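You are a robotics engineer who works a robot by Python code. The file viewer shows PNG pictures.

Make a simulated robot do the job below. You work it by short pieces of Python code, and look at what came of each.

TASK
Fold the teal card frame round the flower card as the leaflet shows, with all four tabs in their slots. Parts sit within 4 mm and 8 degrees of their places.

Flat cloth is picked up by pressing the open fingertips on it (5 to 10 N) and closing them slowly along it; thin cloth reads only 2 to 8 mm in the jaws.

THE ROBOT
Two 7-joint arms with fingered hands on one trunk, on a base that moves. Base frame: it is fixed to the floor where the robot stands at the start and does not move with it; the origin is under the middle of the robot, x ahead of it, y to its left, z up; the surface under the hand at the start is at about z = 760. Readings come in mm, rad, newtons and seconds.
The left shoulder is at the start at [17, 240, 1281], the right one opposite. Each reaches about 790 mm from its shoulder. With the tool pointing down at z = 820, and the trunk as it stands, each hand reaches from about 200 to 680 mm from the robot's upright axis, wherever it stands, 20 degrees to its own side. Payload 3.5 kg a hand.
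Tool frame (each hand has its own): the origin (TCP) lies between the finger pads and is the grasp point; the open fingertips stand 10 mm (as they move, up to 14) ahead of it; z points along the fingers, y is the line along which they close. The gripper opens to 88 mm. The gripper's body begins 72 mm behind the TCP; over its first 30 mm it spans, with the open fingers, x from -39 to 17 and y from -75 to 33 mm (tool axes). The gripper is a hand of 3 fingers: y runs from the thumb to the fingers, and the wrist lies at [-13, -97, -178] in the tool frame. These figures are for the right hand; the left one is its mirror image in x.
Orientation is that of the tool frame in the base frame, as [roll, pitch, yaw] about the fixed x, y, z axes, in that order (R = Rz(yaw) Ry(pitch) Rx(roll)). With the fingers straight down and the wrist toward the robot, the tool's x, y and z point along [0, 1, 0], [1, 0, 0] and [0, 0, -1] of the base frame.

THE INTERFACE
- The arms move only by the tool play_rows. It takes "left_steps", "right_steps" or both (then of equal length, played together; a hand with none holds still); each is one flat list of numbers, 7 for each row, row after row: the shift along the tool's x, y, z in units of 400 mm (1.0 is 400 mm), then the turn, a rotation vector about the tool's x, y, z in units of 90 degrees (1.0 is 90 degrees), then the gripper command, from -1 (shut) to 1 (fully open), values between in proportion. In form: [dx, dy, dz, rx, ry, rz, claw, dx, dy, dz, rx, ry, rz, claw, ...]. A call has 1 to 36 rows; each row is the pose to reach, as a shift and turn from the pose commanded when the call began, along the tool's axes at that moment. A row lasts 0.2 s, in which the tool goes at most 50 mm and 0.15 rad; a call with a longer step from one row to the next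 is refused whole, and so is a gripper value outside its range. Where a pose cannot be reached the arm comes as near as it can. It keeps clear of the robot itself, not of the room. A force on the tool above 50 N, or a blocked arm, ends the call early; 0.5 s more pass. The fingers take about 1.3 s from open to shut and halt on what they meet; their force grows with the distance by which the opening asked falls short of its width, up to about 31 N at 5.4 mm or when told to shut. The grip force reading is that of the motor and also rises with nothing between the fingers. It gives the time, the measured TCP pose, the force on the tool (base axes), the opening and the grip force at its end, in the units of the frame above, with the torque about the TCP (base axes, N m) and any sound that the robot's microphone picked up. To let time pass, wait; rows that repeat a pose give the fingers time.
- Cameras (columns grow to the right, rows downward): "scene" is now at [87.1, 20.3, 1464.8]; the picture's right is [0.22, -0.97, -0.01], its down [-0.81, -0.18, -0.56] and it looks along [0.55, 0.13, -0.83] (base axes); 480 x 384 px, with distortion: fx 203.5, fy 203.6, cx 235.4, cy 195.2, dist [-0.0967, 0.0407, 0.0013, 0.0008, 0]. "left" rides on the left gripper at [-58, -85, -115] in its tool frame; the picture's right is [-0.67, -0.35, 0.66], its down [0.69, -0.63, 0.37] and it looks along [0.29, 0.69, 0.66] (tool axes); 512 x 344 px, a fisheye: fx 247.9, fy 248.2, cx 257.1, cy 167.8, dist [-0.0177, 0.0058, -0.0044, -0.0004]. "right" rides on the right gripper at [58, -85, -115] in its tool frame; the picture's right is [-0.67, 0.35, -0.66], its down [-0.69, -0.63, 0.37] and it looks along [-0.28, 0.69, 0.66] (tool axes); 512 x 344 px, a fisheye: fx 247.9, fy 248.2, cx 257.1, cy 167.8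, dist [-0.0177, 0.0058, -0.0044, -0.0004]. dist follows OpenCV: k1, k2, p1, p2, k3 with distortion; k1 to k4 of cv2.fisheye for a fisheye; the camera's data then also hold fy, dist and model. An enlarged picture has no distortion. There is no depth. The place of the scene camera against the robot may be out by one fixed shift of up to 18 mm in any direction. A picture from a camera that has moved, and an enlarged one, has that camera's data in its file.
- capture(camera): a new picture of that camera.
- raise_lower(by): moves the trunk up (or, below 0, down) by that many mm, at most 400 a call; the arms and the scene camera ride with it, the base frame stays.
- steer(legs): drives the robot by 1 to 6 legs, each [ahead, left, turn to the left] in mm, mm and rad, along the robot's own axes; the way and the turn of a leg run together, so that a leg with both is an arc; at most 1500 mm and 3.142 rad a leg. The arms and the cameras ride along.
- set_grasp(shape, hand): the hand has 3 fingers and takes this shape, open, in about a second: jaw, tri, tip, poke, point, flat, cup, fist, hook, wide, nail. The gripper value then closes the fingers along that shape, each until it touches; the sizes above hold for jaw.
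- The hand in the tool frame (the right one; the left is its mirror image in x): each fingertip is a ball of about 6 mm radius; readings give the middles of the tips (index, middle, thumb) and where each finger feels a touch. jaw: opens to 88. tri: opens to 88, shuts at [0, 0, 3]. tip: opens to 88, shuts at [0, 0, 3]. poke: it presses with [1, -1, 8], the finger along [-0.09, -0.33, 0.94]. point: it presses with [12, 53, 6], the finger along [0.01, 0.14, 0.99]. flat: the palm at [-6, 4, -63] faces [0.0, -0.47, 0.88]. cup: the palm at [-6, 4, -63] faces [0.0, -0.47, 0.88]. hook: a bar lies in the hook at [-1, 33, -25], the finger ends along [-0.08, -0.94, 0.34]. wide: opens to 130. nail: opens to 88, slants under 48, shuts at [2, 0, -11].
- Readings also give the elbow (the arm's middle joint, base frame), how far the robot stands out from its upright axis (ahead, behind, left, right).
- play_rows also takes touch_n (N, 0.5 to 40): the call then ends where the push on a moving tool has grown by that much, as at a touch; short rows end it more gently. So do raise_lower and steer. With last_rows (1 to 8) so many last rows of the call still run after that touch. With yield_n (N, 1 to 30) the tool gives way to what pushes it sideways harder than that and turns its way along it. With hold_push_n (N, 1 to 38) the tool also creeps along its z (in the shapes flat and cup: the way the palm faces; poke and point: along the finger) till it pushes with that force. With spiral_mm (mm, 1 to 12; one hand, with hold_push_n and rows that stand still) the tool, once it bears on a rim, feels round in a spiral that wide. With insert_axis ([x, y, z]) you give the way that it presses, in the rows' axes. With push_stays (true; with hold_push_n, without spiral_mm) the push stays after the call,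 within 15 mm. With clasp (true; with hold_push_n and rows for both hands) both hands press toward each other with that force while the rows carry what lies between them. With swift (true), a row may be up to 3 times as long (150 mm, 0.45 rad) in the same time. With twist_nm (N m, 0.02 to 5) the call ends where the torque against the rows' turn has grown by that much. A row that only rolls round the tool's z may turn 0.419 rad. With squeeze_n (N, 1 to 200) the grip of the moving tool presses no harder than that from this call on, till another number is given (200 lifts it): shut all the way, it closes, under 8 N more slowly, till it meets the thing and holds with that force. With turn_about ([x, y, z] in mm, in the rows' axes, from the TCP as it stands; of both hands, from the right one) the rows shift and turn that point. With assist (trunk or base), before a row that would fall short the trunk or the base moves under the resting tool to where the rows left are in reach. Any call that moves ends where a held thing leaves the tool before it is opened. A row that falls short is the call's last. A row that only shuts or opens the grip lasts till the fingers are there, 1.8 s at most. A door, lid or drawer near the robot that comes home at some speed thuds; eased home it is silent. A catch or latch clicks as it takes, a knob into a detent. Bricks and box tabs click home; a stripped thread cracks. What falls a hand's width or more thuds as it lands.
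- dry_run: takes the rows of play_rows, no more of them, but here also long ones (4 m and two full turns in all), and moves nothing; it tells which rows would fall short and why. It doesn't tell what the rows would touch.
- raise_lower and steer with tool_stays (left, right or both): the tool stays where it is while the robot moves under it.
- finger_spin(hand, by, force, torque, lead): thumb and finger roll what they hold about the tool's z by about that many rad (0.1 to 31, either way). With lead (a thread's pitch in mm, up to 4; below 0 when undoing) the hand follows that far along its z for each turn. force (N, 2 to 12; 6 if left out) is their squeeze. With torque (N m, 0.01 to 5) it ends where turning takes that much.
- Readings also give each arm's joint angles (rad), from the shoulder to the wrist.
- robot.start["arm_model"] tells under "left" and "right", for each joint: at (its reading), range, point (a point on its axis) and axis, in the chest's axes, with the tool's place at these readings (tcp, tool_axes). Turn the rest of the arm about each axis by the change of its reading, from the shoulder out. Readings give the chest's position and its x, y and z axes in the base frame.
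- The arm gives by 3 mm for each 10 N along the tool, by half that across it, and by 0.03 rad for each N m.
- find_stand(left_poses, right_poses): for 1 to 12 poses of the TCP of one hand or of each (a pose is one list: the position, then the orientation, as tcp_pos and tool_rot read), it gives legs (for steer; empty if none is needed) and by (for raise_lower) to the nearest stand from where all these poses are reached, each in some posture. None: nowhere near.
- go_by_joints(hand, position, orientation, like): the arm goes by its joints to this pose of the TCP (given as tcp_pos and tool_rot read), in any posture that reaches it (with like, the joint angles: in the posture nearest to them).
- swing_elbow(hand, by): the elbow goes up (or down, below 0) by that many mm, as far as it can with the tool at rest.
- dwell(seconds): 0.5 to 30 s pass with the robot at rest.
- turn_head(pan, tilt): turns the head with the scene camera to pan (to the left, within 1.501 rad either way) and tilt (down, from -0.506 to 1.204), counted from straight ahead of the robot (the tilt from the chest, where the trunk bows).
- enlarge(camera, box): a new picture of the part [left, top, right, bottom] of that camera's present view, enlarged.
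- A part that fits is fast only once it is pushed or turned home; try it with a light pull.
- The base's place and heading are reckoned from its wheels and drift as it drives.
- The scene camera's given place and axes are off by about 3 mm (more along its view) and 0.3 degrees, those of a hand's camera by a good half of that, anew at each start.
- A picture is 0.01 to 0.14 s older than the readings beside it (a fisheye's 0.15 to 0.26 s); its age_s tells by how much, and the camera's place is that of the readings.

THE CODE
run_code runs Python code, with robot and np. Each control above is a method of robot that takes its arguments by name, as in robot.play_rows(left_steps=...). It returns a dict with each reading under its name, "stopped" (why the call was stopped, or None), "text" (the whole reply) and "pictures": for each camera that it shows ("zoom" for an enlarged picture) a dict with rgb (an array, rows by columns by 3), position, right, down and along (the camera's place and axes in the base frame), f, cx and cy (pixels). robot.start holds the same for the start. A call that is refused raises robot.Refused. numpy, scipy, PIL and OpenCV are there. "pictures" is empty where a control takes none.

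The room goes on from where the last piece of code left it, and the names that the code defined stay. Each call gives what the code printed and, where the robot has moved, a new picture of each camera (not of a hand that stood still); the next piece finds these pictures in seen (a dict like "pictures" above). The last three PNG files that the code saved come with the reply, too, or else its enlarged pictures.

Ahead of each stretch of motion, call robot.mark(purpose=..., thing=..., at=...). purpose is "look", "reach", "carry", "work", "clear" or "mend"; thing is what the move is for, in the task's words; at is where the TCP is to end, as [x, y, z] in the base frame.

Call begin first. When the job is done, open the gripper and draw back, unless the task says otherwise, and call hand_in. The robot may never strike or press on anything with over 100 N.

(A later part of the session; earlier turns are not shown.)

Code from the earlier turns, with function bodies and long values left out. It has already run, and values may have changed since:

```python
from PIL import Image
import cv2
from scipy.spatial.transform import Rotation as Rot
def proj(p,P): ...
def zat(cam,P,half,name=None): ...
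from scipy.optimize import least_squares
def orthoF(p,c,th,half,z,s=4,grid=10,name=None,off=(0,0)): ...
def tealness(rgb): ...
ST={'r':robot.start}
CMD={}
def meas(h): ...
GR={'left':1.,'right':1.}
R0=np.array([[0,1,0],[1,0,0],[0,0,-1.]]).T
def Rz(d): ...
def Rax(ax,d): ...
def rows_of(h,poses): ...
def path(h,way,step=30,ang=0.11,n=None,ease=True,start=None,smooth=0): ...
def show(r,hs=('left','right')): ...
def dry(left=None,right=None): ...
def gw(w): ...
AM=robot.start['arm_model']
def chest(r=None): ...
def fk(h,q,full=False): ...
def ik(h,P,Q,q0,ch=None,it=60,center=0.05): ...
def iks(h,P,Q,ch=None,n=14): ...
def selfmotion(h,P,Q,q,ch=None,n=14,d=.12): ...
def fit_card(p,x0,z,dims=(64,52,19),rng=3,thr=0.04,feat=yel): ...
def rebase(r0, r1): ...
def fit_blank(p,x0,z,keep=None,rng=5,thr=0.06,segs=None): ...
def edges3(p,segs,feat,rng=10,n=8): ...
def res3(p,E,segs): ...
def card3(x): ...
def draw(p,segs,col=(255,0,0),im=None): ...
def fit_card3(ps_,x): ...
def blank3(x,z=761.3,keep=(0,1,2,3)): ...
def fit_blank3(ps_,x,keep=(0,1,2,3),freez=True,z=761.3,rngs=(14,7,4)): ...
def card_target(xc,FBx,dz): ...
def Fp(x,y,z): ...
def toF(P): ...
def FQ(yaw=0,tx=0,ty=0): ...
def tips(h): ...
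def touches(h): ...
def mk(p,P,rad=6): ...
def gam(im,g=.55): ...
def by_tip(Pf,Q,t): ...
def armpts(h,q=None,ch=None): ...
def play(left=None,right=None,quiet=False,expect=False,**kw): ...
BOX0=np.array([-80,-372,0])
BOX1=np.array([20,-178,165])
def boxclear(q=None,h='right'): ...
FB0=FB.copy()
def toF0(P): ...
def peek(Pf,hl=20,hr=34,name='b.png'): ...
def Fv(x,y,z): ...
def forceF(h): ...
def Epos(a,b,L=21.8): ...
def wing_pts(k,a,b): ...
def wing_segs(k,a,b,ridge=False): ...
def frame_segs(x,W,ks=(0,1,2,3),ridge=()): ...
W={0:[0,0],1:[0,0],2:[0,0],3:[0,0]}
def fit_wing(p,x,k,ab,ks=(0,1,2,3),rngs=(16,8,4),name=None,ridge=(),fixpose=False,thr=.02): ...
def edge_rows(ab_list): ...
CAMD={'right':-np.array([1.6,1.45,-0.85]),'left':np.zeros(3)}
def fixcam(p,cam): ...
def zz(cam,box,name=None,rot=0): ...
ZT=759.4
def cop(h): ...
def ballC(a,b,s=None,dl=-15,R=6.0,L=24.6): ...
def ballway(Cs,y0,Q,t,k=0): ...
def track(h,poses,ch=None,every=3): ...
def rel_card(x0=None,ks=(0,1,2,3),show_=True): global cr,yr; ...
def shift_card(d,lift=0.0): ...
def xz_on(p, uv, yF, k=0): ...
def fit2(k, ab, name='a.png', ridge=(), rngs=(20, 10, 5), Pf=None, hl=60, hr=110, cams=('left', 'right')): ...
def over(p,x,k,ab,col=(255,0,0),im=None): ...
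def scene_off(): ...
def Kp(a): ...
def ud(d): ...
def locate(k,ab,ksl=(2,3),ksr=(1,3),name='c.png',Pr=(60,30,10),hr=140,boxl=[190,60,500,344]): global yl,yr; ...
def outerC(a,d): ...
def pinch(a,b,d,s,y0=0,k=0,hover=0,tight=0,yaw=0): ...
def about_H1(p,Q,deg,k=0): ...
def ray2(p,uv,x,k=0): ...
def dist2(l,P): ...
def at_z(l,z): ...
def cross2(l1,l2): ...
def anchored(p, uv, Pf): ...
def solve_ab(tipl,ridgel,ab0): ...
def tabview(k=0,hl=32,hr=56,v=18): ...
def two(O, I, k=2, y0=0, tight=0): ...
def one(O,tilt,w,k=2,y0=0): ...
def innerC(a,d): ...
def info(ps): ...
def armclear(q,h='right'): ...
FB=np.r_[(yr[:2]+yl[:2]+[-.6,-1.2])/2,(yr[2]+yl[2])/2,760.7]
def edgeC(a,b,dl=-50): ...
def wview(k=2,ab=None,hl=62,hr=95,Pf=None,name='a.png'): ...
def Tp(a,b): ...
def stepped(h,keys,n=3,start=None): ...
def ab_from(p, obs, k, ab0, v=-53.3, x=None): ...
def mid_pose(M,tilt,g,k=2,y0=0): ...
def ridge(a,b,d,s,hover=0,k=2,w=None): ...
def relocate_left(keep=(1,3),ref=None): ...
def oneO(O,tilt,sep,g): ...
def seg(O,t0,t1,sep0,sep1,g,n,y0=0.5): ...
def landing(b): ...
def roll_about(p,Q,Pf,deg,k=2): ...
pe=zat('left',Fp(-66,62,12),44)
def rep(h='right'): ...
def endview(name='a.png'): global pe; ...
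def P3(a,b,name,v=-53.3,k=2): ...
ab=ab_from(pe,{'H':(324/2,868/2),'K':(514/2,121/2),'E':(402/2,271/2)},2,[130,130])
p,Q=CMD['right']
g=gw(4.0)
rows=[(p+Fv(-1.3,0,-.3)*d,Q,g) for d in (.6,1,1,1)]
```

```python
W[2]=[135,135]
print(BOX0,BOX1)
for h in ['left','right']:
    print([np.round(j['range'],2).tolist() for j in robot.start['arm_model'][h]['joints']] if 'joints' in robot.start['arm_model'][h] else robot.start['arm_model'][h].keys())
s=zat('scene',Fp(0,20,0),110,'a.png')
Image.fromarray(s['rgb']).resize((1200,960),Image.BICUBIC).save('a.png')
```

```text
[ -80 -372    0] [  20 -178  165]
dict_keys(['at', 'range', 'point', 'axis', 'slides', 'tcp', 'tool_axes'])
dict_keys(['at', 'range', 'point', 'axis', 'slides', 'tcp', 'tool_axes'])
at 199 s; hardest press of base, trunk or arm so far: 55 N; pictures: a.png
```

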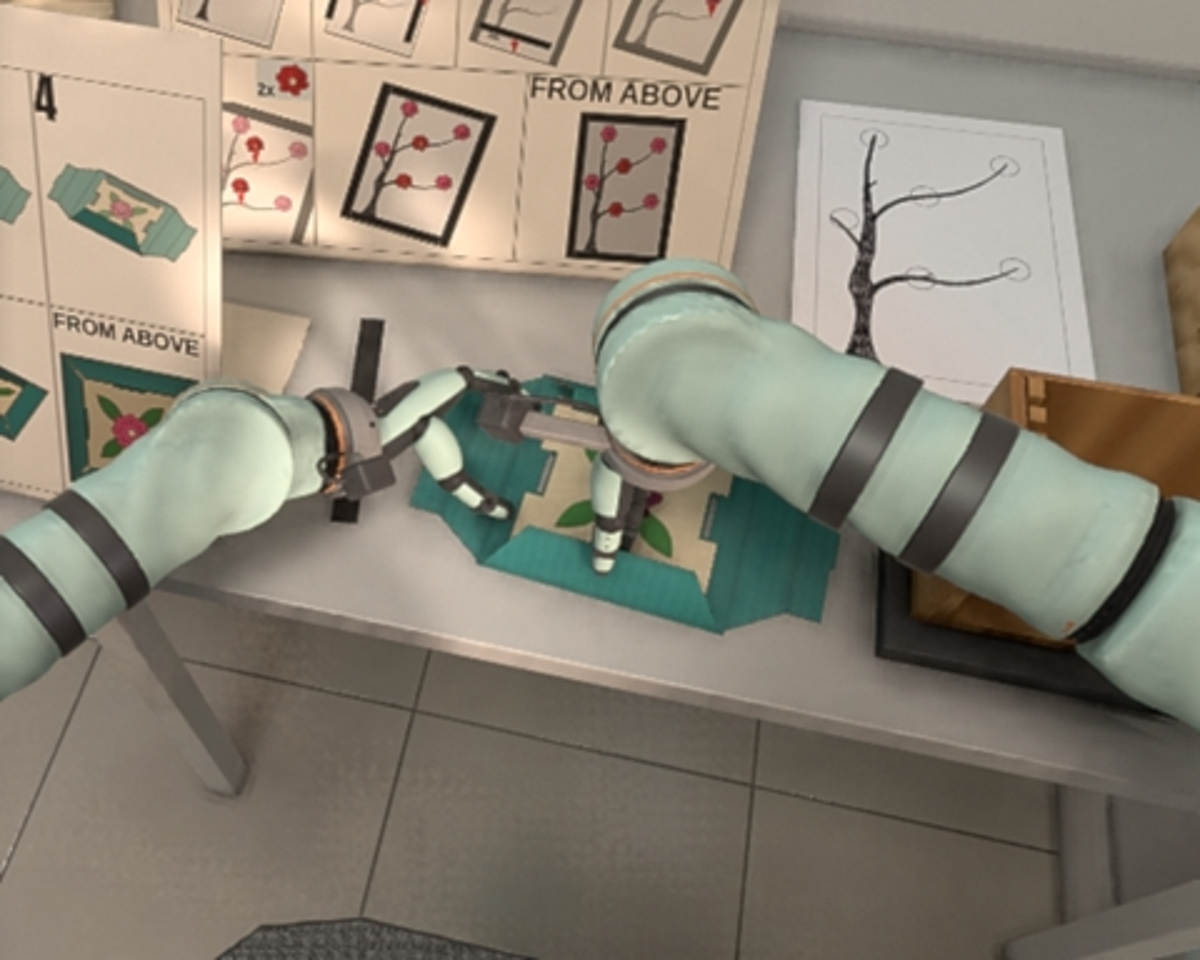

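```python
print(AM['right']['range'],AM['left']['range'],FB0,FB)
s=zat('scene',Fp(0,0,0),85)
im=orthoF(s,FB,FB[2],230,ZT+1,2.2,grid=20)
cv2.circle(im,(int(230*2.2),)*2,int(147*2.2),(255,0,0),1)
Image.fromarray(im).save('a.png')
def leafclear(q=None,ch=None):
    P=np.array([toF0(p) for p in armpts('left',q,ch)]);pts=np.vstack([np.linspace(P[i],P[i+1],12) for i in (2,3,4,5)])
    a=np.array([-90,246,0.]);b=np.array([65,246,250.]);e=(b-a)/np.linalg.norm(b-a)
    t=np.clip((pts-a)@e,0,np.linalg.norm(b-a));c=a+t[:,None]*e;c[:,1]=np.maximum(246,pts[:,1])
    return np.min(np.linalg.norm(pts-c,axis=1))-42
print('leaf now',leafclear(),[toF(p).round() for p in armpts('left')])
def Lpose(x0,tilt,y=56,z=22,yaw=-90):
    Q=Rz(np.degrees(FB[2])+yaw)@Rax([0,1,0],tilt)@R0
    return Fp(x0,y,z),Q
for x0,tilt,yaw in [(30,0,-90),(30,-10,-90),(30,10,-90),(0,0,-90),(30,0,-75),(-20,0,-90)]:
    p,Q=Lpose(x0,tilt,yaw=yaw)
    rows=path('left',[(CMD['left'][0]+[0,0,40],None,None),(p,Q,0)],n=24,ease=False)
    q=np.array(ST['r']['left_joint angles']);cl=[]
    for pp,QQ,g in rows:
        so=ik('left',pp,QQ,q,None,it=10,center=0.0);q=so[0];cl.append(leafclear(q))
    print(x0,tilt,yaw,'err %.1f m %.2f leaf %.0f end %.0f'%(so[1],so[2],min(cl),cl[-1]),q,'elbow',toF(so[3][3]).round(),'wrist',toF(so[3][5]).round())
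```

```text
[[-1.15192, 2.96706], [-0.40143, 2.56563], [-2.56563, 2.56563], [0.03491, 2.51327], [-2.86234, 2.86234], [-2.86234, 2.86234], [-3.00197, 3.00197]] [[-1.15192, 2.96706], [-0.40143, 2.56563], [-2.56563, 2.56563], [0.03491, 2.51327], [-2.86234, 2.86234], [-2.86234, 2.86234], [-3.00197, 3.00197]] [546.88 343.92   0.14 761.91] [540.72 342.46   0.03 760.7 ]
leaf now 17.601737427649603 [array([-472.,  123.,  418.]), array([-472.,  191.,  418.]), array([-452.,  233.,  341.]), array([-379.,  318.,  160.]), array([-291.,  295.,  128.]), array([-115.,  215.,  113.]), array([-79., 181.,  88.])]
30 0 -90 err 0.0 m 0.75 leaf -8 end 32 [ 0.99  0.35 -0.75  0.9   1.86 -1.43 -0.87] elbow [-221.  254.  253.] wrist [ 43. 153. 200.]
30 -10 -90 err 0.0 m 0.73 leaf -19 end 8 [ 0.94  0.33 -0.64  0.83  1.99 -1.46 -1.03] elbow [-228.  255.  244.] wrist [ 43. 182. 180.]
30 10 -90 err 0.0 m 0.74 leaf 1 end 56 [ 1.04  0.33 -0.85  0.93  1.76 -1.46 -0.71] elbow [-211.  246.  265.] wrist [ 43. 121. 214.]
0 0 -90 err 0.0 m 0.83 leaf -2 end 37 [ 0.9   0.43 -0.78  1.13  1.84 -1.41 -0.76] elbow [-241.  282.  240.] wrist [ 13. 153. 200.]
30 0 -75 err 0.0 m 0.82 leaf 6 end 36 [ 0.91  0.42 -0.79  1.1   1.7  -1.24 -0.59] elbow [-237.  279.  242.] wrist [ 17. 153. 200.]
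-20 0 -90 err 0.0 m 0.88 leaf 4 end 43 [ 0.85  0.48 -0.8   1.26  1.81 -1.39 -0.7 ] elbow [-253.  298.  234.] wrist [ -7. 153. 200.]
at 199 s; hardest press of base, trunk or arm so far: 55 N; pictures: a.png
```

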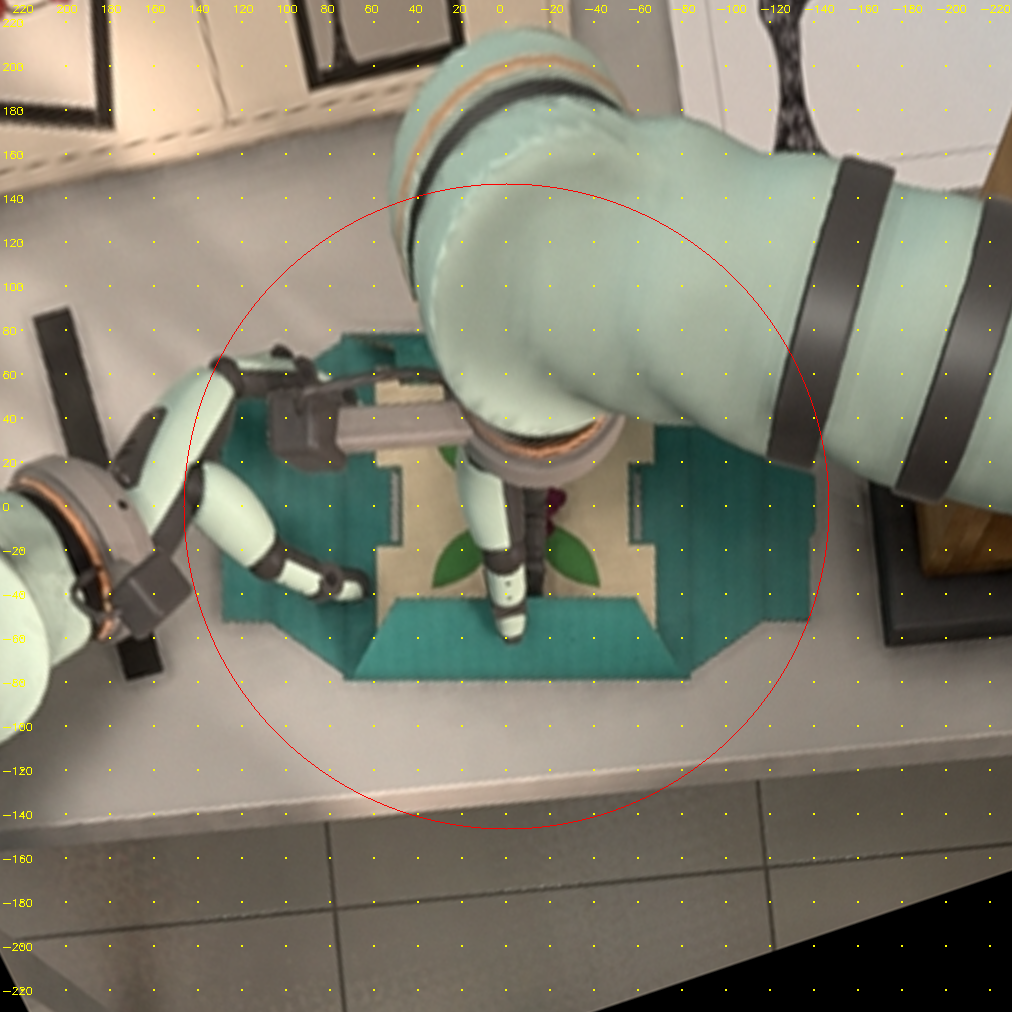

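```python
def track2(h,poses,fn,show=6):
    q=np.array(ST['r'][h+'_joint angles']);cl=[];mm=[];ee=[]
    for p,Q,g in poses:
        so=ik(h,p,Q,q,None,it=8,center=0);q=so[0];cl.append(fn(q));mm.append(so[2]);ee.append(so[1])
    print(h,'clear',np.round(cl[::max(1,len(cl)//show)]+cl[-1:]),'min %.0f margin %.2f err %.1f'%(min(cl),min(mm),max(ee)),q);return q
def turn_rows(p,Q,g,deg,shift,n,bulge=(0,0),lift=0):
    c=Fp(0,0,0);out=[]
    s=np.arange(1,n+1)/n;s=.45*s+.55*(1-np.cos(np.pi*s))/2
    for a in s:
        R=Rz(deg*a);d=Fv(*(np.array(shift)*a*a+np.array(bulge)*np.sin(np.pi*min(1,a*1.5))),lift*min(1,a*8))
        out.append((c+R@(p-c)+d,R@Q,g))
    return out
DEG=96.3;SH=(-9,-14)
FBn=FB.copy();FBn[:2]=Fp(*SH,0)[:2];FBn[2]=FB[2]+np.radians(DEG-90)
pm,Qm=meas('right');p,Q=CMD['right']
p0=np.r_[pm[:2],p[2]]
g0=gw(0)
Rr=[(p+(p0-p)*.5,Q,g0),(p0,Q,g0),(p0,Q,g0)]+turn_rows(p0,Q,g0,DEG,SH,20,bulge=(0,4),lift=1.0)
FBo=FB.copy();FB=FBn.copy()
ph,Qh=Lpose(20,0,y=62,z=62)
FB=FBo.copy()
pl,Ql=CMD['left']
from scipy.spatial.transform import Slerp
Qmid=FQ(0,tx=0)
print('QH',Rot.from_matrix(Rz(-np.degrees(FB[2]))@Ql@R0.T).as_rotvec(degrees=True))
Q1=Rz(np.degrees(FB[2]))@Rax([1,0,0],-22)@Rz(-22)@R0
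Ll=path('left',[(pl+[0,0,22],Ql,None),(Fp(0,68,62),Q1,gw(40)),(ph,Qh,gw(32))],n=23,smooth=1.5)
print([toF(x[0]).round() for x in Ll[:8]])
track2('left',Ll,leafclear);track2('right',Rr,boxclear)
d=dry(left=Ll,right=Rr)
```

```text
QH [-49.25  -5.19  -2.96]
[array([-7., 73., 27.]), array([-7., 73., 32.]), array([-6., 72., 37.]), array([-5., 72., 43.]), array([-4., 71., 46.]), array([-3., 70., 50.]), array([-2., 70., 54.]), array([-1., 69., 57.])]
left clear [19. 30. 47. 59. 52. 47. 47. 51. 52.] min 19 margin 0.85 err 0.0 [ 0.94  0.51 -0.83  1.28  1.82 -1.35 -0.54]
right clear [43. 42. 40. 36. 31. 28. 29. 29. 30.] min 28 margin 0.71 err 0.0 [ 1.04  0.43 -1.06  1.26  1.59 -1.58 -0.18]
every row is in reach
left fingertips at the last pose, as now bent (base frame): [[542.0, 358.0, 813.0], [556.0, 359.0, 814.0], [536.0, 425.0, 815.0]]
right fingertips at the last pose, as now bent (base frame): [[534.0, 276.0, 773.0], [548.0, 278.0, 773.0], [541.0, 262.0, 782.0]]
at 199 s; hardest press of base, trunk or arm so far: 55 N; pictures: scene
```

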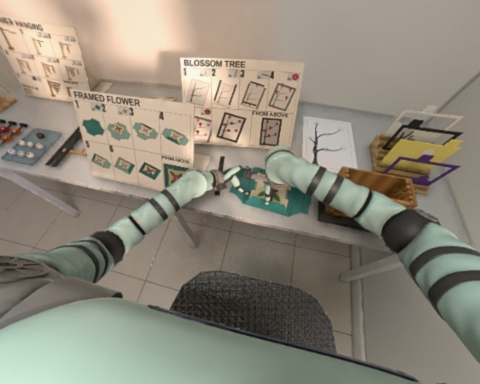

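```python
FB=FBn.copy();ph,Qh=Lpose(20,0,y=86,z=56);FB=FBo.copy()
Ll=path('left',[(pl+[0,0,22],Ql,None),(Fp(0,76,58),Q1,gw(40)),(ph,Qh,gw(32))],n=23,smooth=1.5)
track2('left',Ll,leafclear)
robot.mark(purpose='work',thing='teal card frame (turn it to bring the left wing to the table edge)',at=list(Rr[-1][0]))
r=play(left=Ll,right=Rr,squeeze_n=9)
FB=FBn.copy();rep()
```

```text
left clear [19. 28. 41. 50. 40. 33. 32. 35. 36.] min 19 margin 0.86 err 0.0 [ 0.91  0.55 -0.81  1.29  1.84 -1.36 -0.59]
left tcp [538.4 415.3 812.5] err [-1.67 -0.85 -2.9 ] rot err 0.006 F [1.0, 1.2, -0.7] w 33.3 gf 0.1
right tcp [541.3 270.7 782.8] err [ 1.69 -0.27  1.72] rot err 0.007 F [0.0, -0.3, 4.3] w 2.1 gf 9.1
t 204.2 stopped None ['right_touch: [[5.2, 4.2, 5.1], [-8.1, 1.8, 5.0], [0.5, -4.8, 3.5]]', "left joints allow a turn about the tool's z of: [1.047, -2.094]", "right joints allow a turn about the tool's z of: [2.618, -0.873]", 'hardest press of base, trunk or arm so far: 55 N', 'stops so far: 2']
box clearance 31
[]
[[ -4.13 -53.97  16.91]
 [  9.17 -53.66  18.46]
 [  0.46 -67.4   24.27]]
[[ -4.03 -56.74  16.95]
 [  9.27 -58.84  18.14]
 [  0.67 -64.09  22.4 ]]
(array([-0.04, -0.3 ]), 4.3) 2.1 9.1
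at 204 s; hardest press of base, trunk or arm so far: 55 N; pictures: scene, right, left
```

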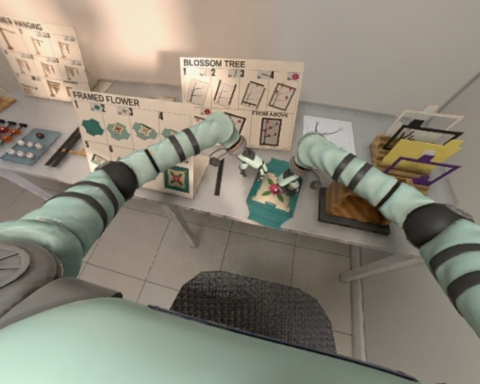

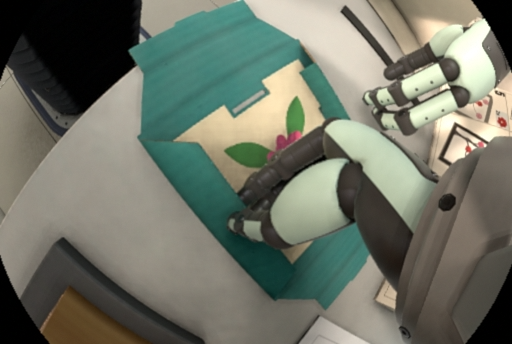

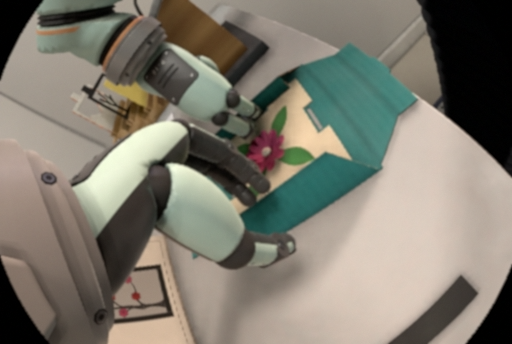

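```python
W={0:[0,0],1:[135,135],2:[0,0],3:[135,135]}
def fit_pose(p,x0,ks,ridge=(),rngs=(24,12,6,4),zfix=True,Wk=None):
    y=np.array(x0[:4],float);y0=y.copy();Wk=Wk or W
    sg=lambda y: frame_segs(y,Wk,ks,ridge)
    w=np.array([.01,.01,1,3. if zfix else .05])
    for rng in rngs:
        E=edges3(p,sg(y),tealness(p['rgb']),rng);E=E[E[:,3]>.02]
        so=least_squares(lambda y: np.r_[res3(p,E,sg(y)),(y-y0)*w],y,loss='cauchy',f_scale=.3);y=so.x
    print('fit',y[:2],'deg %.2f z %.1f med %.2f n %d'%(np.degrees(y[2]),y[3],np.median(np.abs(so.fun)),len(E)))
    return y,draw(p,sg(y))
pa=zz('left',[205,25,435,255]);pb=zz('right',[110,0,400,310])
x0=np.r_[FB[:3],760.4]
yl,i1=fit_pose(pa,x0,(1,2),ridge=(1,),zfix=False)
yr,i2=fit_pose(pb,x0,(0,2,3),ridge=(3,),zfix=False)
print(FB[:2],np.degrees(FB[2]))
H=max(i1.shape[0],i2.shape[0])
Image.fromarray(np.hstack([np.pad(i,((0,H-i.shape[0]),(0,0),(0,0))) for i in (i1,i2)])).resize((int((i1.shape[1]+i2.shape[1])*1.5),int(H*1.5)),Image.BICUBIC).save('a.png')
```

```text
fit [546.79 330.33] deg -1.19 z 766.1 med 0.18 n 82
fit [532.21 333.04] deg 7.25 z 760.7 med 0.81 n 74
[532.12 328.21] 7.9275361259248855
at 204 s; hardest press of base, trunk or arm so far: 55 N; pictures: a.png
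```

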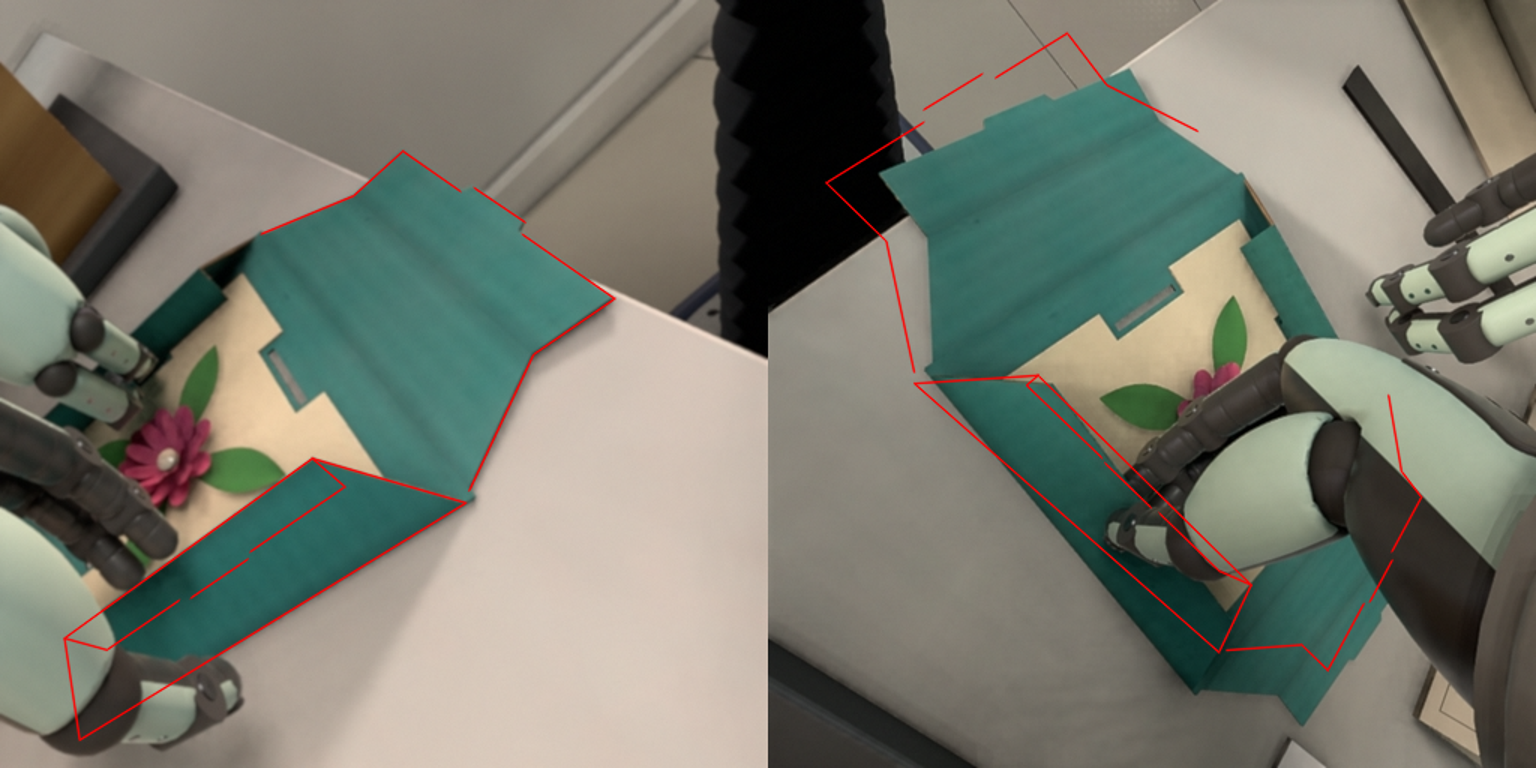

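```python
x0=np.r_[yl[:3],760.4]
yl2,i1=fit_pose(pa,x0,(1,2),ridge=(1,),zfix=True,rngs=(20,10,5))
yr,i2=fit_pose(pb,x0,(0,2,3),ridge=(3,),zfix=False)
yr2,_=fit_pose(pb,np.r_[yr[:3],760.4],(0,2,3),ridge=(3,),zfix=True,rngs=(10,5))
s=zat('scene',Fp(0,0,0),60)
ys,i3=fit_pose(s,x0+[0,-5,0,0],(0,1,2,3),zfix=True,rngs=(14,8,4))
H=max(i1.shape[0],i2.shape[0])
Image.fromarray(np.hstack([np.pad(i,((0,H-i.shape[0]),(0,0),(0,0))) for i in (i1,i2)])).resize((int((i1.shape[1]+i2.shape[1])*1.5),int(H*1.5)),Image.BICUBIC).save('a.png')
Image.fromarray(i3).resize((960,768),Image.BICUBIC).save('b.png');print(CAMD)
```

```text
fit [546.77 330.32] deg -1.18 z 766.1 med 0.20 n 83
fit [544.94 327.41] deg -1.43 z 761.0 med 0.21 n 146
fit [544.94 327.44] deg -1.44 z 761.0 med 0.20 n 148
fit [554.28 324.67] deg -1.07 z 747.2 med 0.43 n 195
{'right': array([-1.6 , -1.45,  0.85]), 'left': array([0., 0., 0.])}
at 204 s; hardest press of base, trunk or arm so far: 55 N; pictures: a.png, b.png
```

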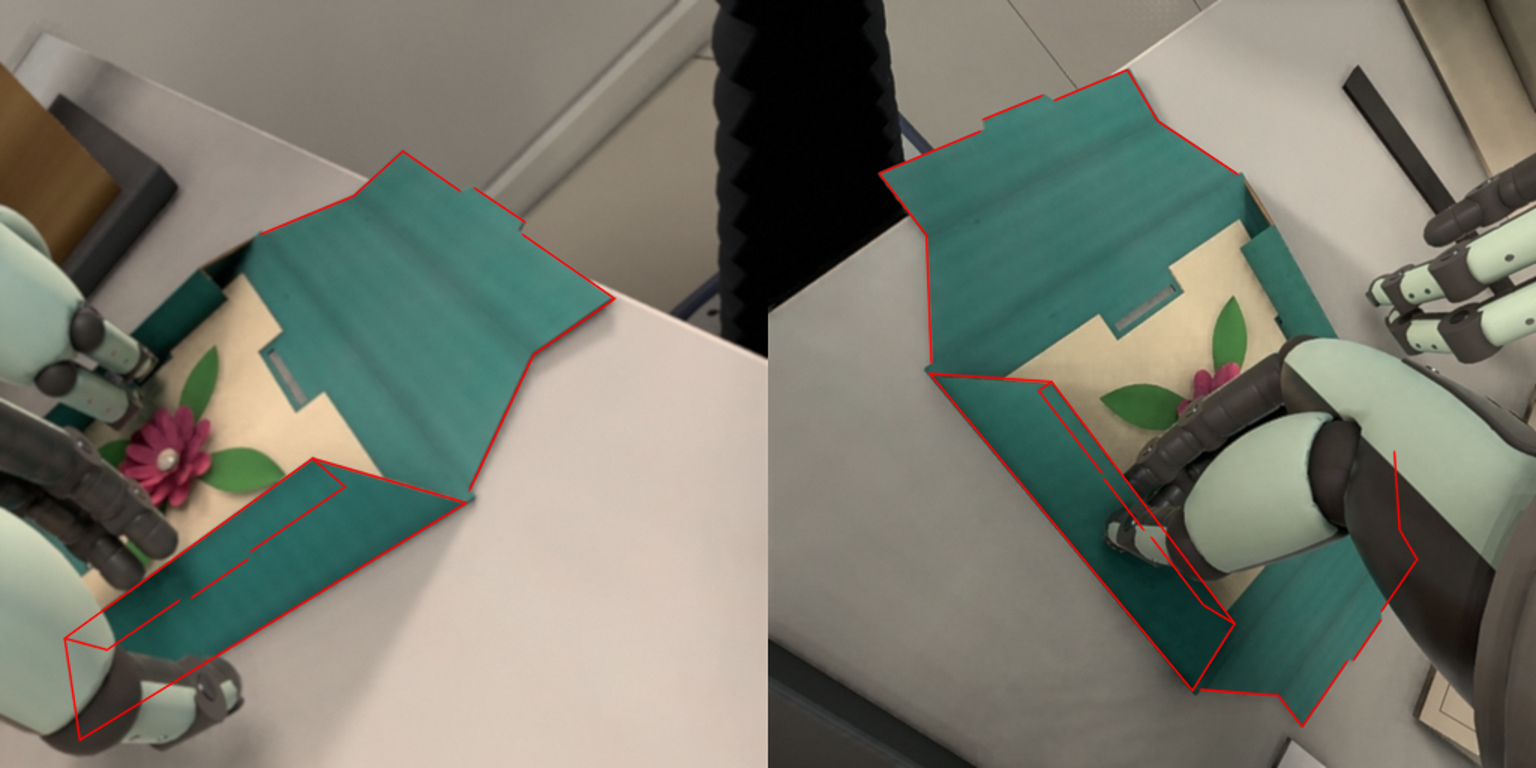

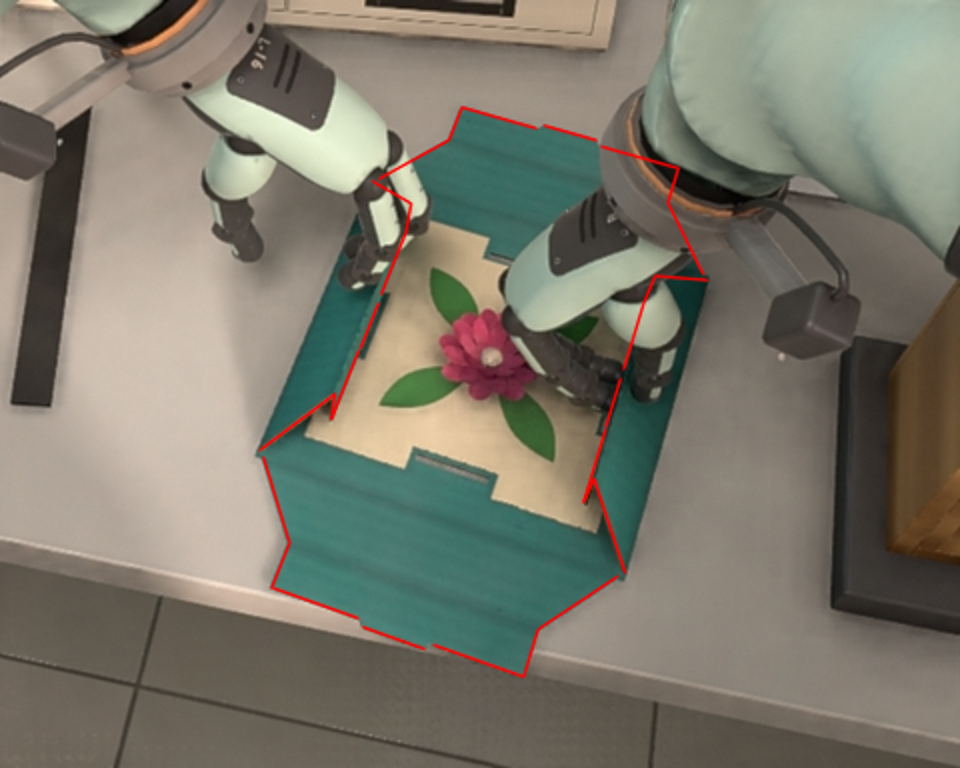

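```python
print(ST['r']['right_ft_torque'])
p,Q=CMD['right'];g=GR['right'];piv=Fp(2,-60,20)
Rr=[]
for a in (.12,.35,.62,.86,1):
    R=Rz(9.5*a);Rr.append((piv+R@(p-piv)+Fv(-4.5,0,0)*a+[0,0,1.0*min(1,a*3)],R@Q,g))
track2('right',Rr,boxclear)
r=play(right=Rr);rep()
pa=zz('left',[205,25,435,255]);pb=zz('right',[110,0,400,310])
x0=np.r_[533,327,np.radians(7.5),760.4]
yl,i1=fit_pose(pa,x0,(1,2),ridge=(1,),zfix=False)
yr,i2=fit_pose(pb,np.r_[yl[:3]-[1.8,2.9,.004],761],(0,2,3),ridge=(3,),zfix=False)
def side(ims,name='a.png',sc=1.5):
    H=max(i.shape[0] for i in ims);im=np.hstack([np.pad(i,((0,H-i.shape[0]),(0,0),(0,0))) for i in ims])
    Image.fromarray(im).resize((int(im.shape[1]*sc),int(H*sc)),Image.BICUBIC).save(name)
side([i1,i2])
```

```text
[0.0, 0.01, -0.03]
right clear [29. 30. 30. 30. 30. 30.] min 29 margin 0.83 err 0.0 [ 1.04  0.44 -1.06  1.29  1.62 -1.61 -0.32]
right tcp [537.  270.3 782.7] err [2.13 0.43 0.62] rot err 0.009 F [0.2, -1.0, 2.4] w 2.1 gf 9.3
t 205.5 stopped None ['right_touch: [[4.3, 3.6, 4.9], [-7.8, 1.3, 5.5], [-1.5, -3.9, 3.8]]', "right joints allow a turn about the tool's z of: [2.618, -0.873]", 'hardest press of base, trunk or arm so far: 55 N', 'stops so far: 2']
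box clearance 30
[]
[[ -9.06 -54.68  16.82]
 [  4.01 -52.2   18.38]
 [ -1.67 -65.82  25.55]]
[[ -7.55 -57.7   17.3 ]
 [  4.77 -58.01  17.82]
 [ -0.82 -62.9   21.63]]
(array([ 0.06, -1.02]), 2.4) 2.1 9.3
fit [535.68 329.16] deg 6.79 z 766.2 med 0.20 n 85
fit [531.2  326.94] deg 7.55 z 762.4 med 0.25 n 143
at 205 s; hardest press of base, trunk or arm so far: 55 N; pictures: scene, right, a.png
```

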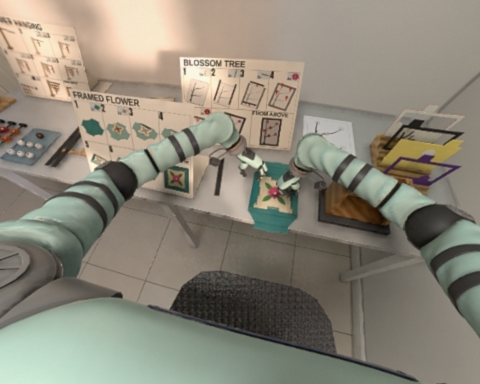

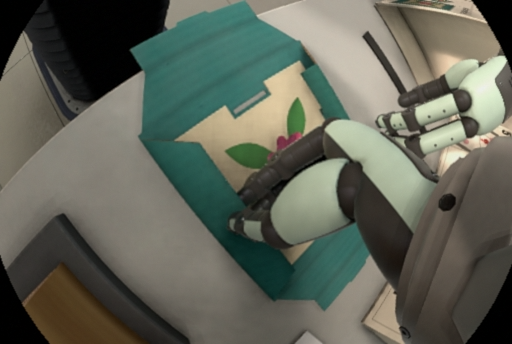

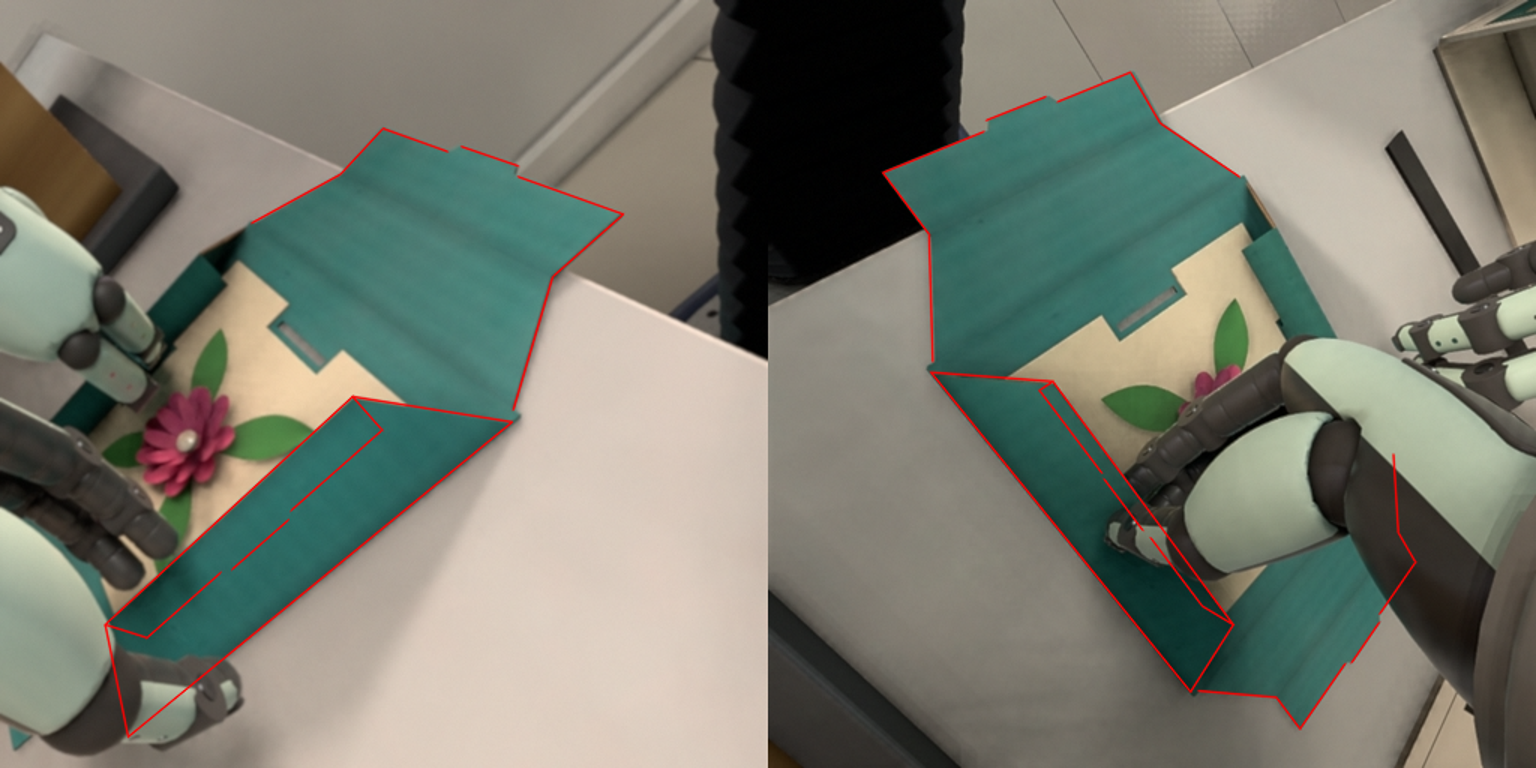

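```python
FB=np.r_[533,327.8,np.radians(7.2),760.7]
p,Q=CMD['right']
TL=-40
pre=oneO((155,6),TL,53,gw(40))
Qa=Rz(np.degrees(FB[2])+62)@Rax([0,1,0],12)@R0
Rr=[(p+[0,0,1],Q,gw(12))]+path('right',[(p+[0,0,20],Q,gw(18)),(Fp(-25,-52,68),Qa,gw(30)),(Fp(-105,-12,62),FQ(0,ty=-28),gw(40)),pre],n=25,smooth=1.5,start=(p+[0,0,1],Q,gw(12)))
ph,Qh=Lpose(20,0,y=64,z=44)
Ll=[(*CMD['left'],GR['left'])]*10+path('left',[(ph,Qh,gw(28))],n=8)
for x in Rr[::3]: print(toF(x[0]).round(),toF(x[0]+x[1]@[0,-((x[2]+1)*22+6.5),3]).round())
track2('right',Rr,boxclear);track2('left',Ll,leafclear)
d=dry(left=Ll+[Ll[-1]]*(len(Rr)-len(Ll)),right=Rr)
```

```text
[ -5. -58.  24.] [ -3. -70.  27.]
[ -9. -57.  46.] [ -8. -73.  50.]
[-16. -55.  56.] [-19. -73.  59.]
[-25. -52.  65.] [-34. -71.  67.]
[-43. -43.  67.] [-58. -60.  65.]
[-64. -32.  65.] [-84. -45.  59.]
[-84. -23.  64.] [-106.  -30.   53.]
[-103.  -13.   59.] [-125.  -15.   44.]
[-128.   -3.   35.] [-147.   -3.   17.]
right clear [ 30.  47.  50.  47.  89. 149. 205. 217.] min 30 margin 0.42 err 0.0 [ 0.17  0.28 -1.22  1.83 -0.73 -1.55  1.94]
left clear [35. 35. 35. 35. 39. 43. 45.] min 35 margin 0.89 err 0.0 [ 0.93  0.48 -0.83  1.23  1.81 -1.33 -0.61]
every row is in reach
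left fingertips at the last pose, as now bent (base frame): [[541.0, 370.0, 796.0], [555.0, 372.0, 796.0], [541.0, 416.0, 798.0]]
right fingertips at the last pose, as now bent (base frame): [[405.0, 318.0, 786.0], [405.0, 304.0, 786.0], [393.0, 311.0, 778.0]]
at 205 s; hardest press of base, trunk or arm so far: 55 N; pictures: scene
```

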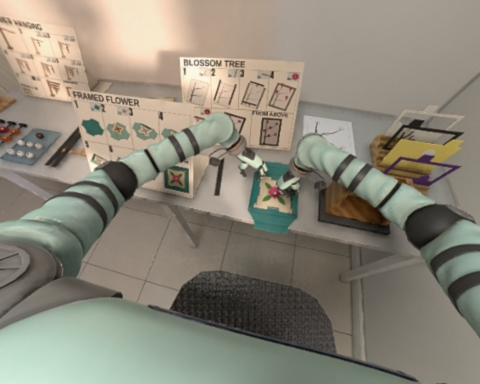

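```python
robot.mark(purpose='reach',thing='left wing of the teal card frame',at=list(Rr[-1][0]))
r=play(left=Ll,right=Rr)
pa=zz('left',[200,20,470,300]);pb=zz('right',[40,60,330,344])
x0=np.r_[FB[:3],760.7]
yl,i1=fit_pose(pa,x0,(1,2,3),ridge=(1,),zfix=False)
side([i1,draw(pb,frame_segs(x0,W))])
```

```text
left tcp [544.4 392.5 799.7] err [-0.42 -1.3  -3.7 ] rot err 0.010 F [-0.2, -0.4, 0.7] w 29.2 gf 0.0
right tcp [398.4 312.  783.3] err [ 1.08  0.33 -1.43] rot err 0.011 F [-0.1, -0.2, 0.2] w 37.4 gf 0.0
t 211.6 stopped None ["left joints allow a turn about the tool's z of: [0.873, -2.618]", "right joints allow a turn about the tool's z of: [0.349, -2.793]", 'hardest press of base, trunk or arm so far: 55 N', 'stops so far: 2']
box clearance 217
fit [524.61 323.59] deg 14.20 z 765.8 med 0.46 n 136
at 212 s; hardest press of base, trunk or arm so far: 55 N; pictures: scene, right, left, a.png
```

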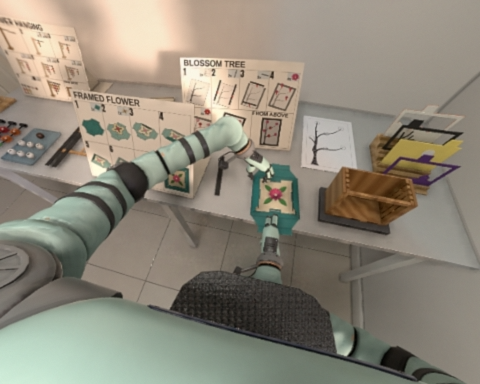

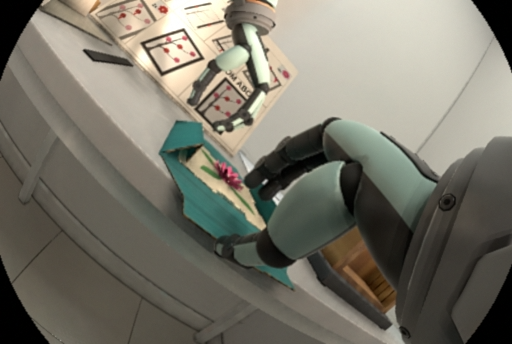

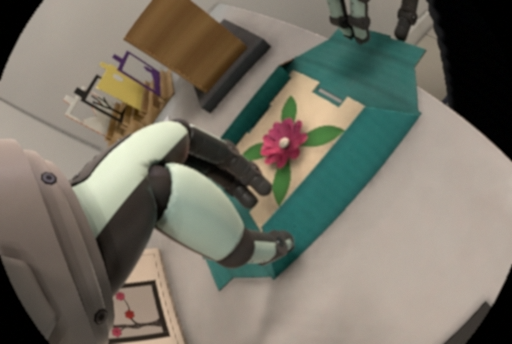

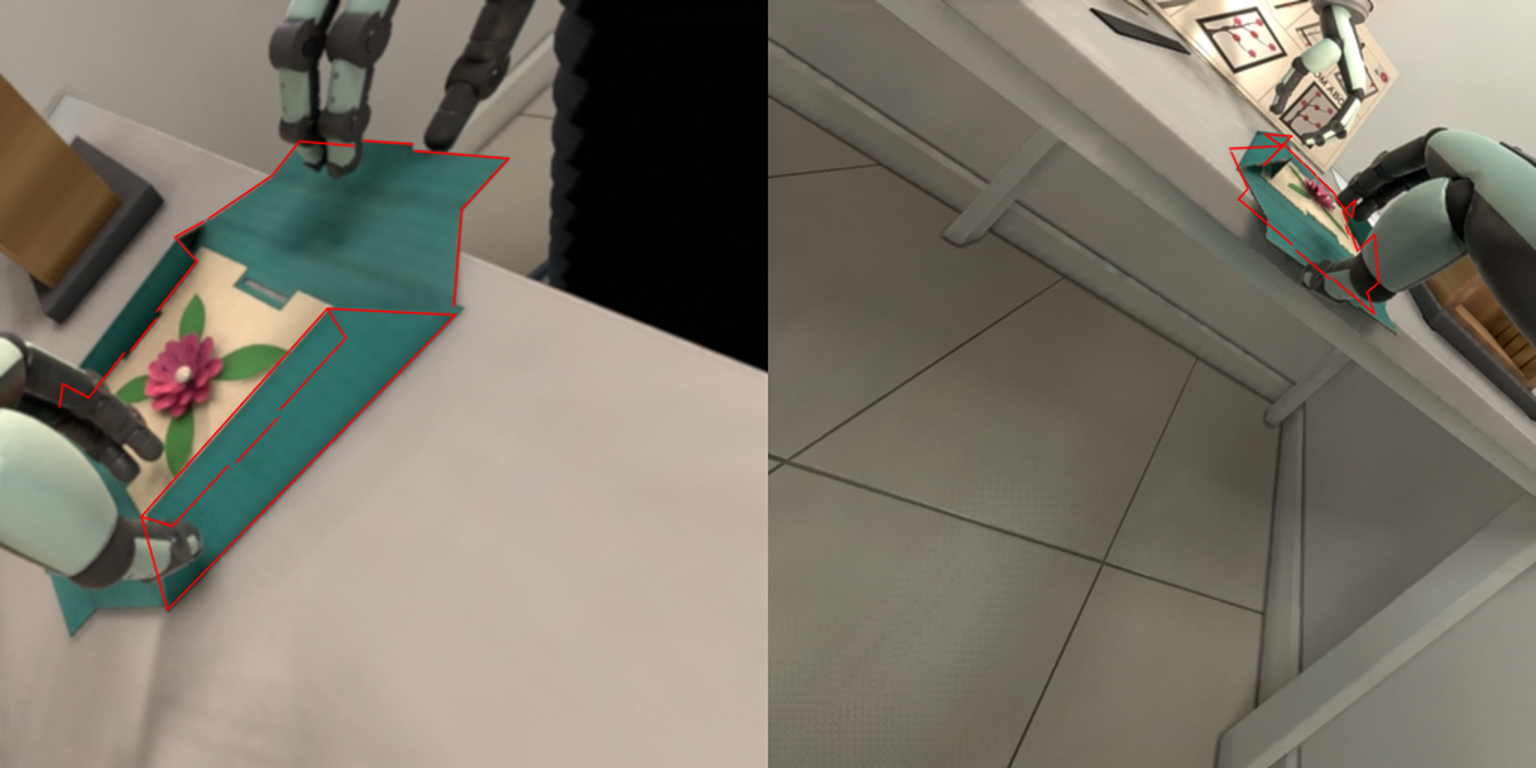

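```python
s=zat('scene',Fp(0,0,0),60)
ys,i3=fit_pose(s,np.r_[yl[:3]+[7.5,-5.6,0],747.2],(0,1,2,3),zfix=False,rngs=(14,8,4))
print('scene ->',ys[:2]+[-9.3,2.8],ys[3]+13.5)
pb=zz('right',[140,60,320,300])
yr,i2=fit_pose(pb,np.r_[yl[:3]+[-2,-2,0],761],(1,2,3),ridge=(),zfix=False,rngs=(16,8,4))
pl_,Ql_=meas('left');T=[pl_+Ql_@np.array(t) for t in ST['r']['left_fingertips']]
for p_,im in ((pb,i2),):
    for uv in proj(p_,T): cv2.circle(im,tuple(int(v) for v in uv),7,(255,255,0),1)
side([i2,i3],sc=2)
```

```text
fit [531.36 318.97] deg 14.55 z 748.3 med 0.32 n 194
scene -> [522.06 321.77] 761.8489142224425
fit [522.44 322.94] deg 14.43 z 761.6 med 0.21 n 126
at 212 s; hardest press of base, trunk or arm so far: 55 N; pictures: a.png
```

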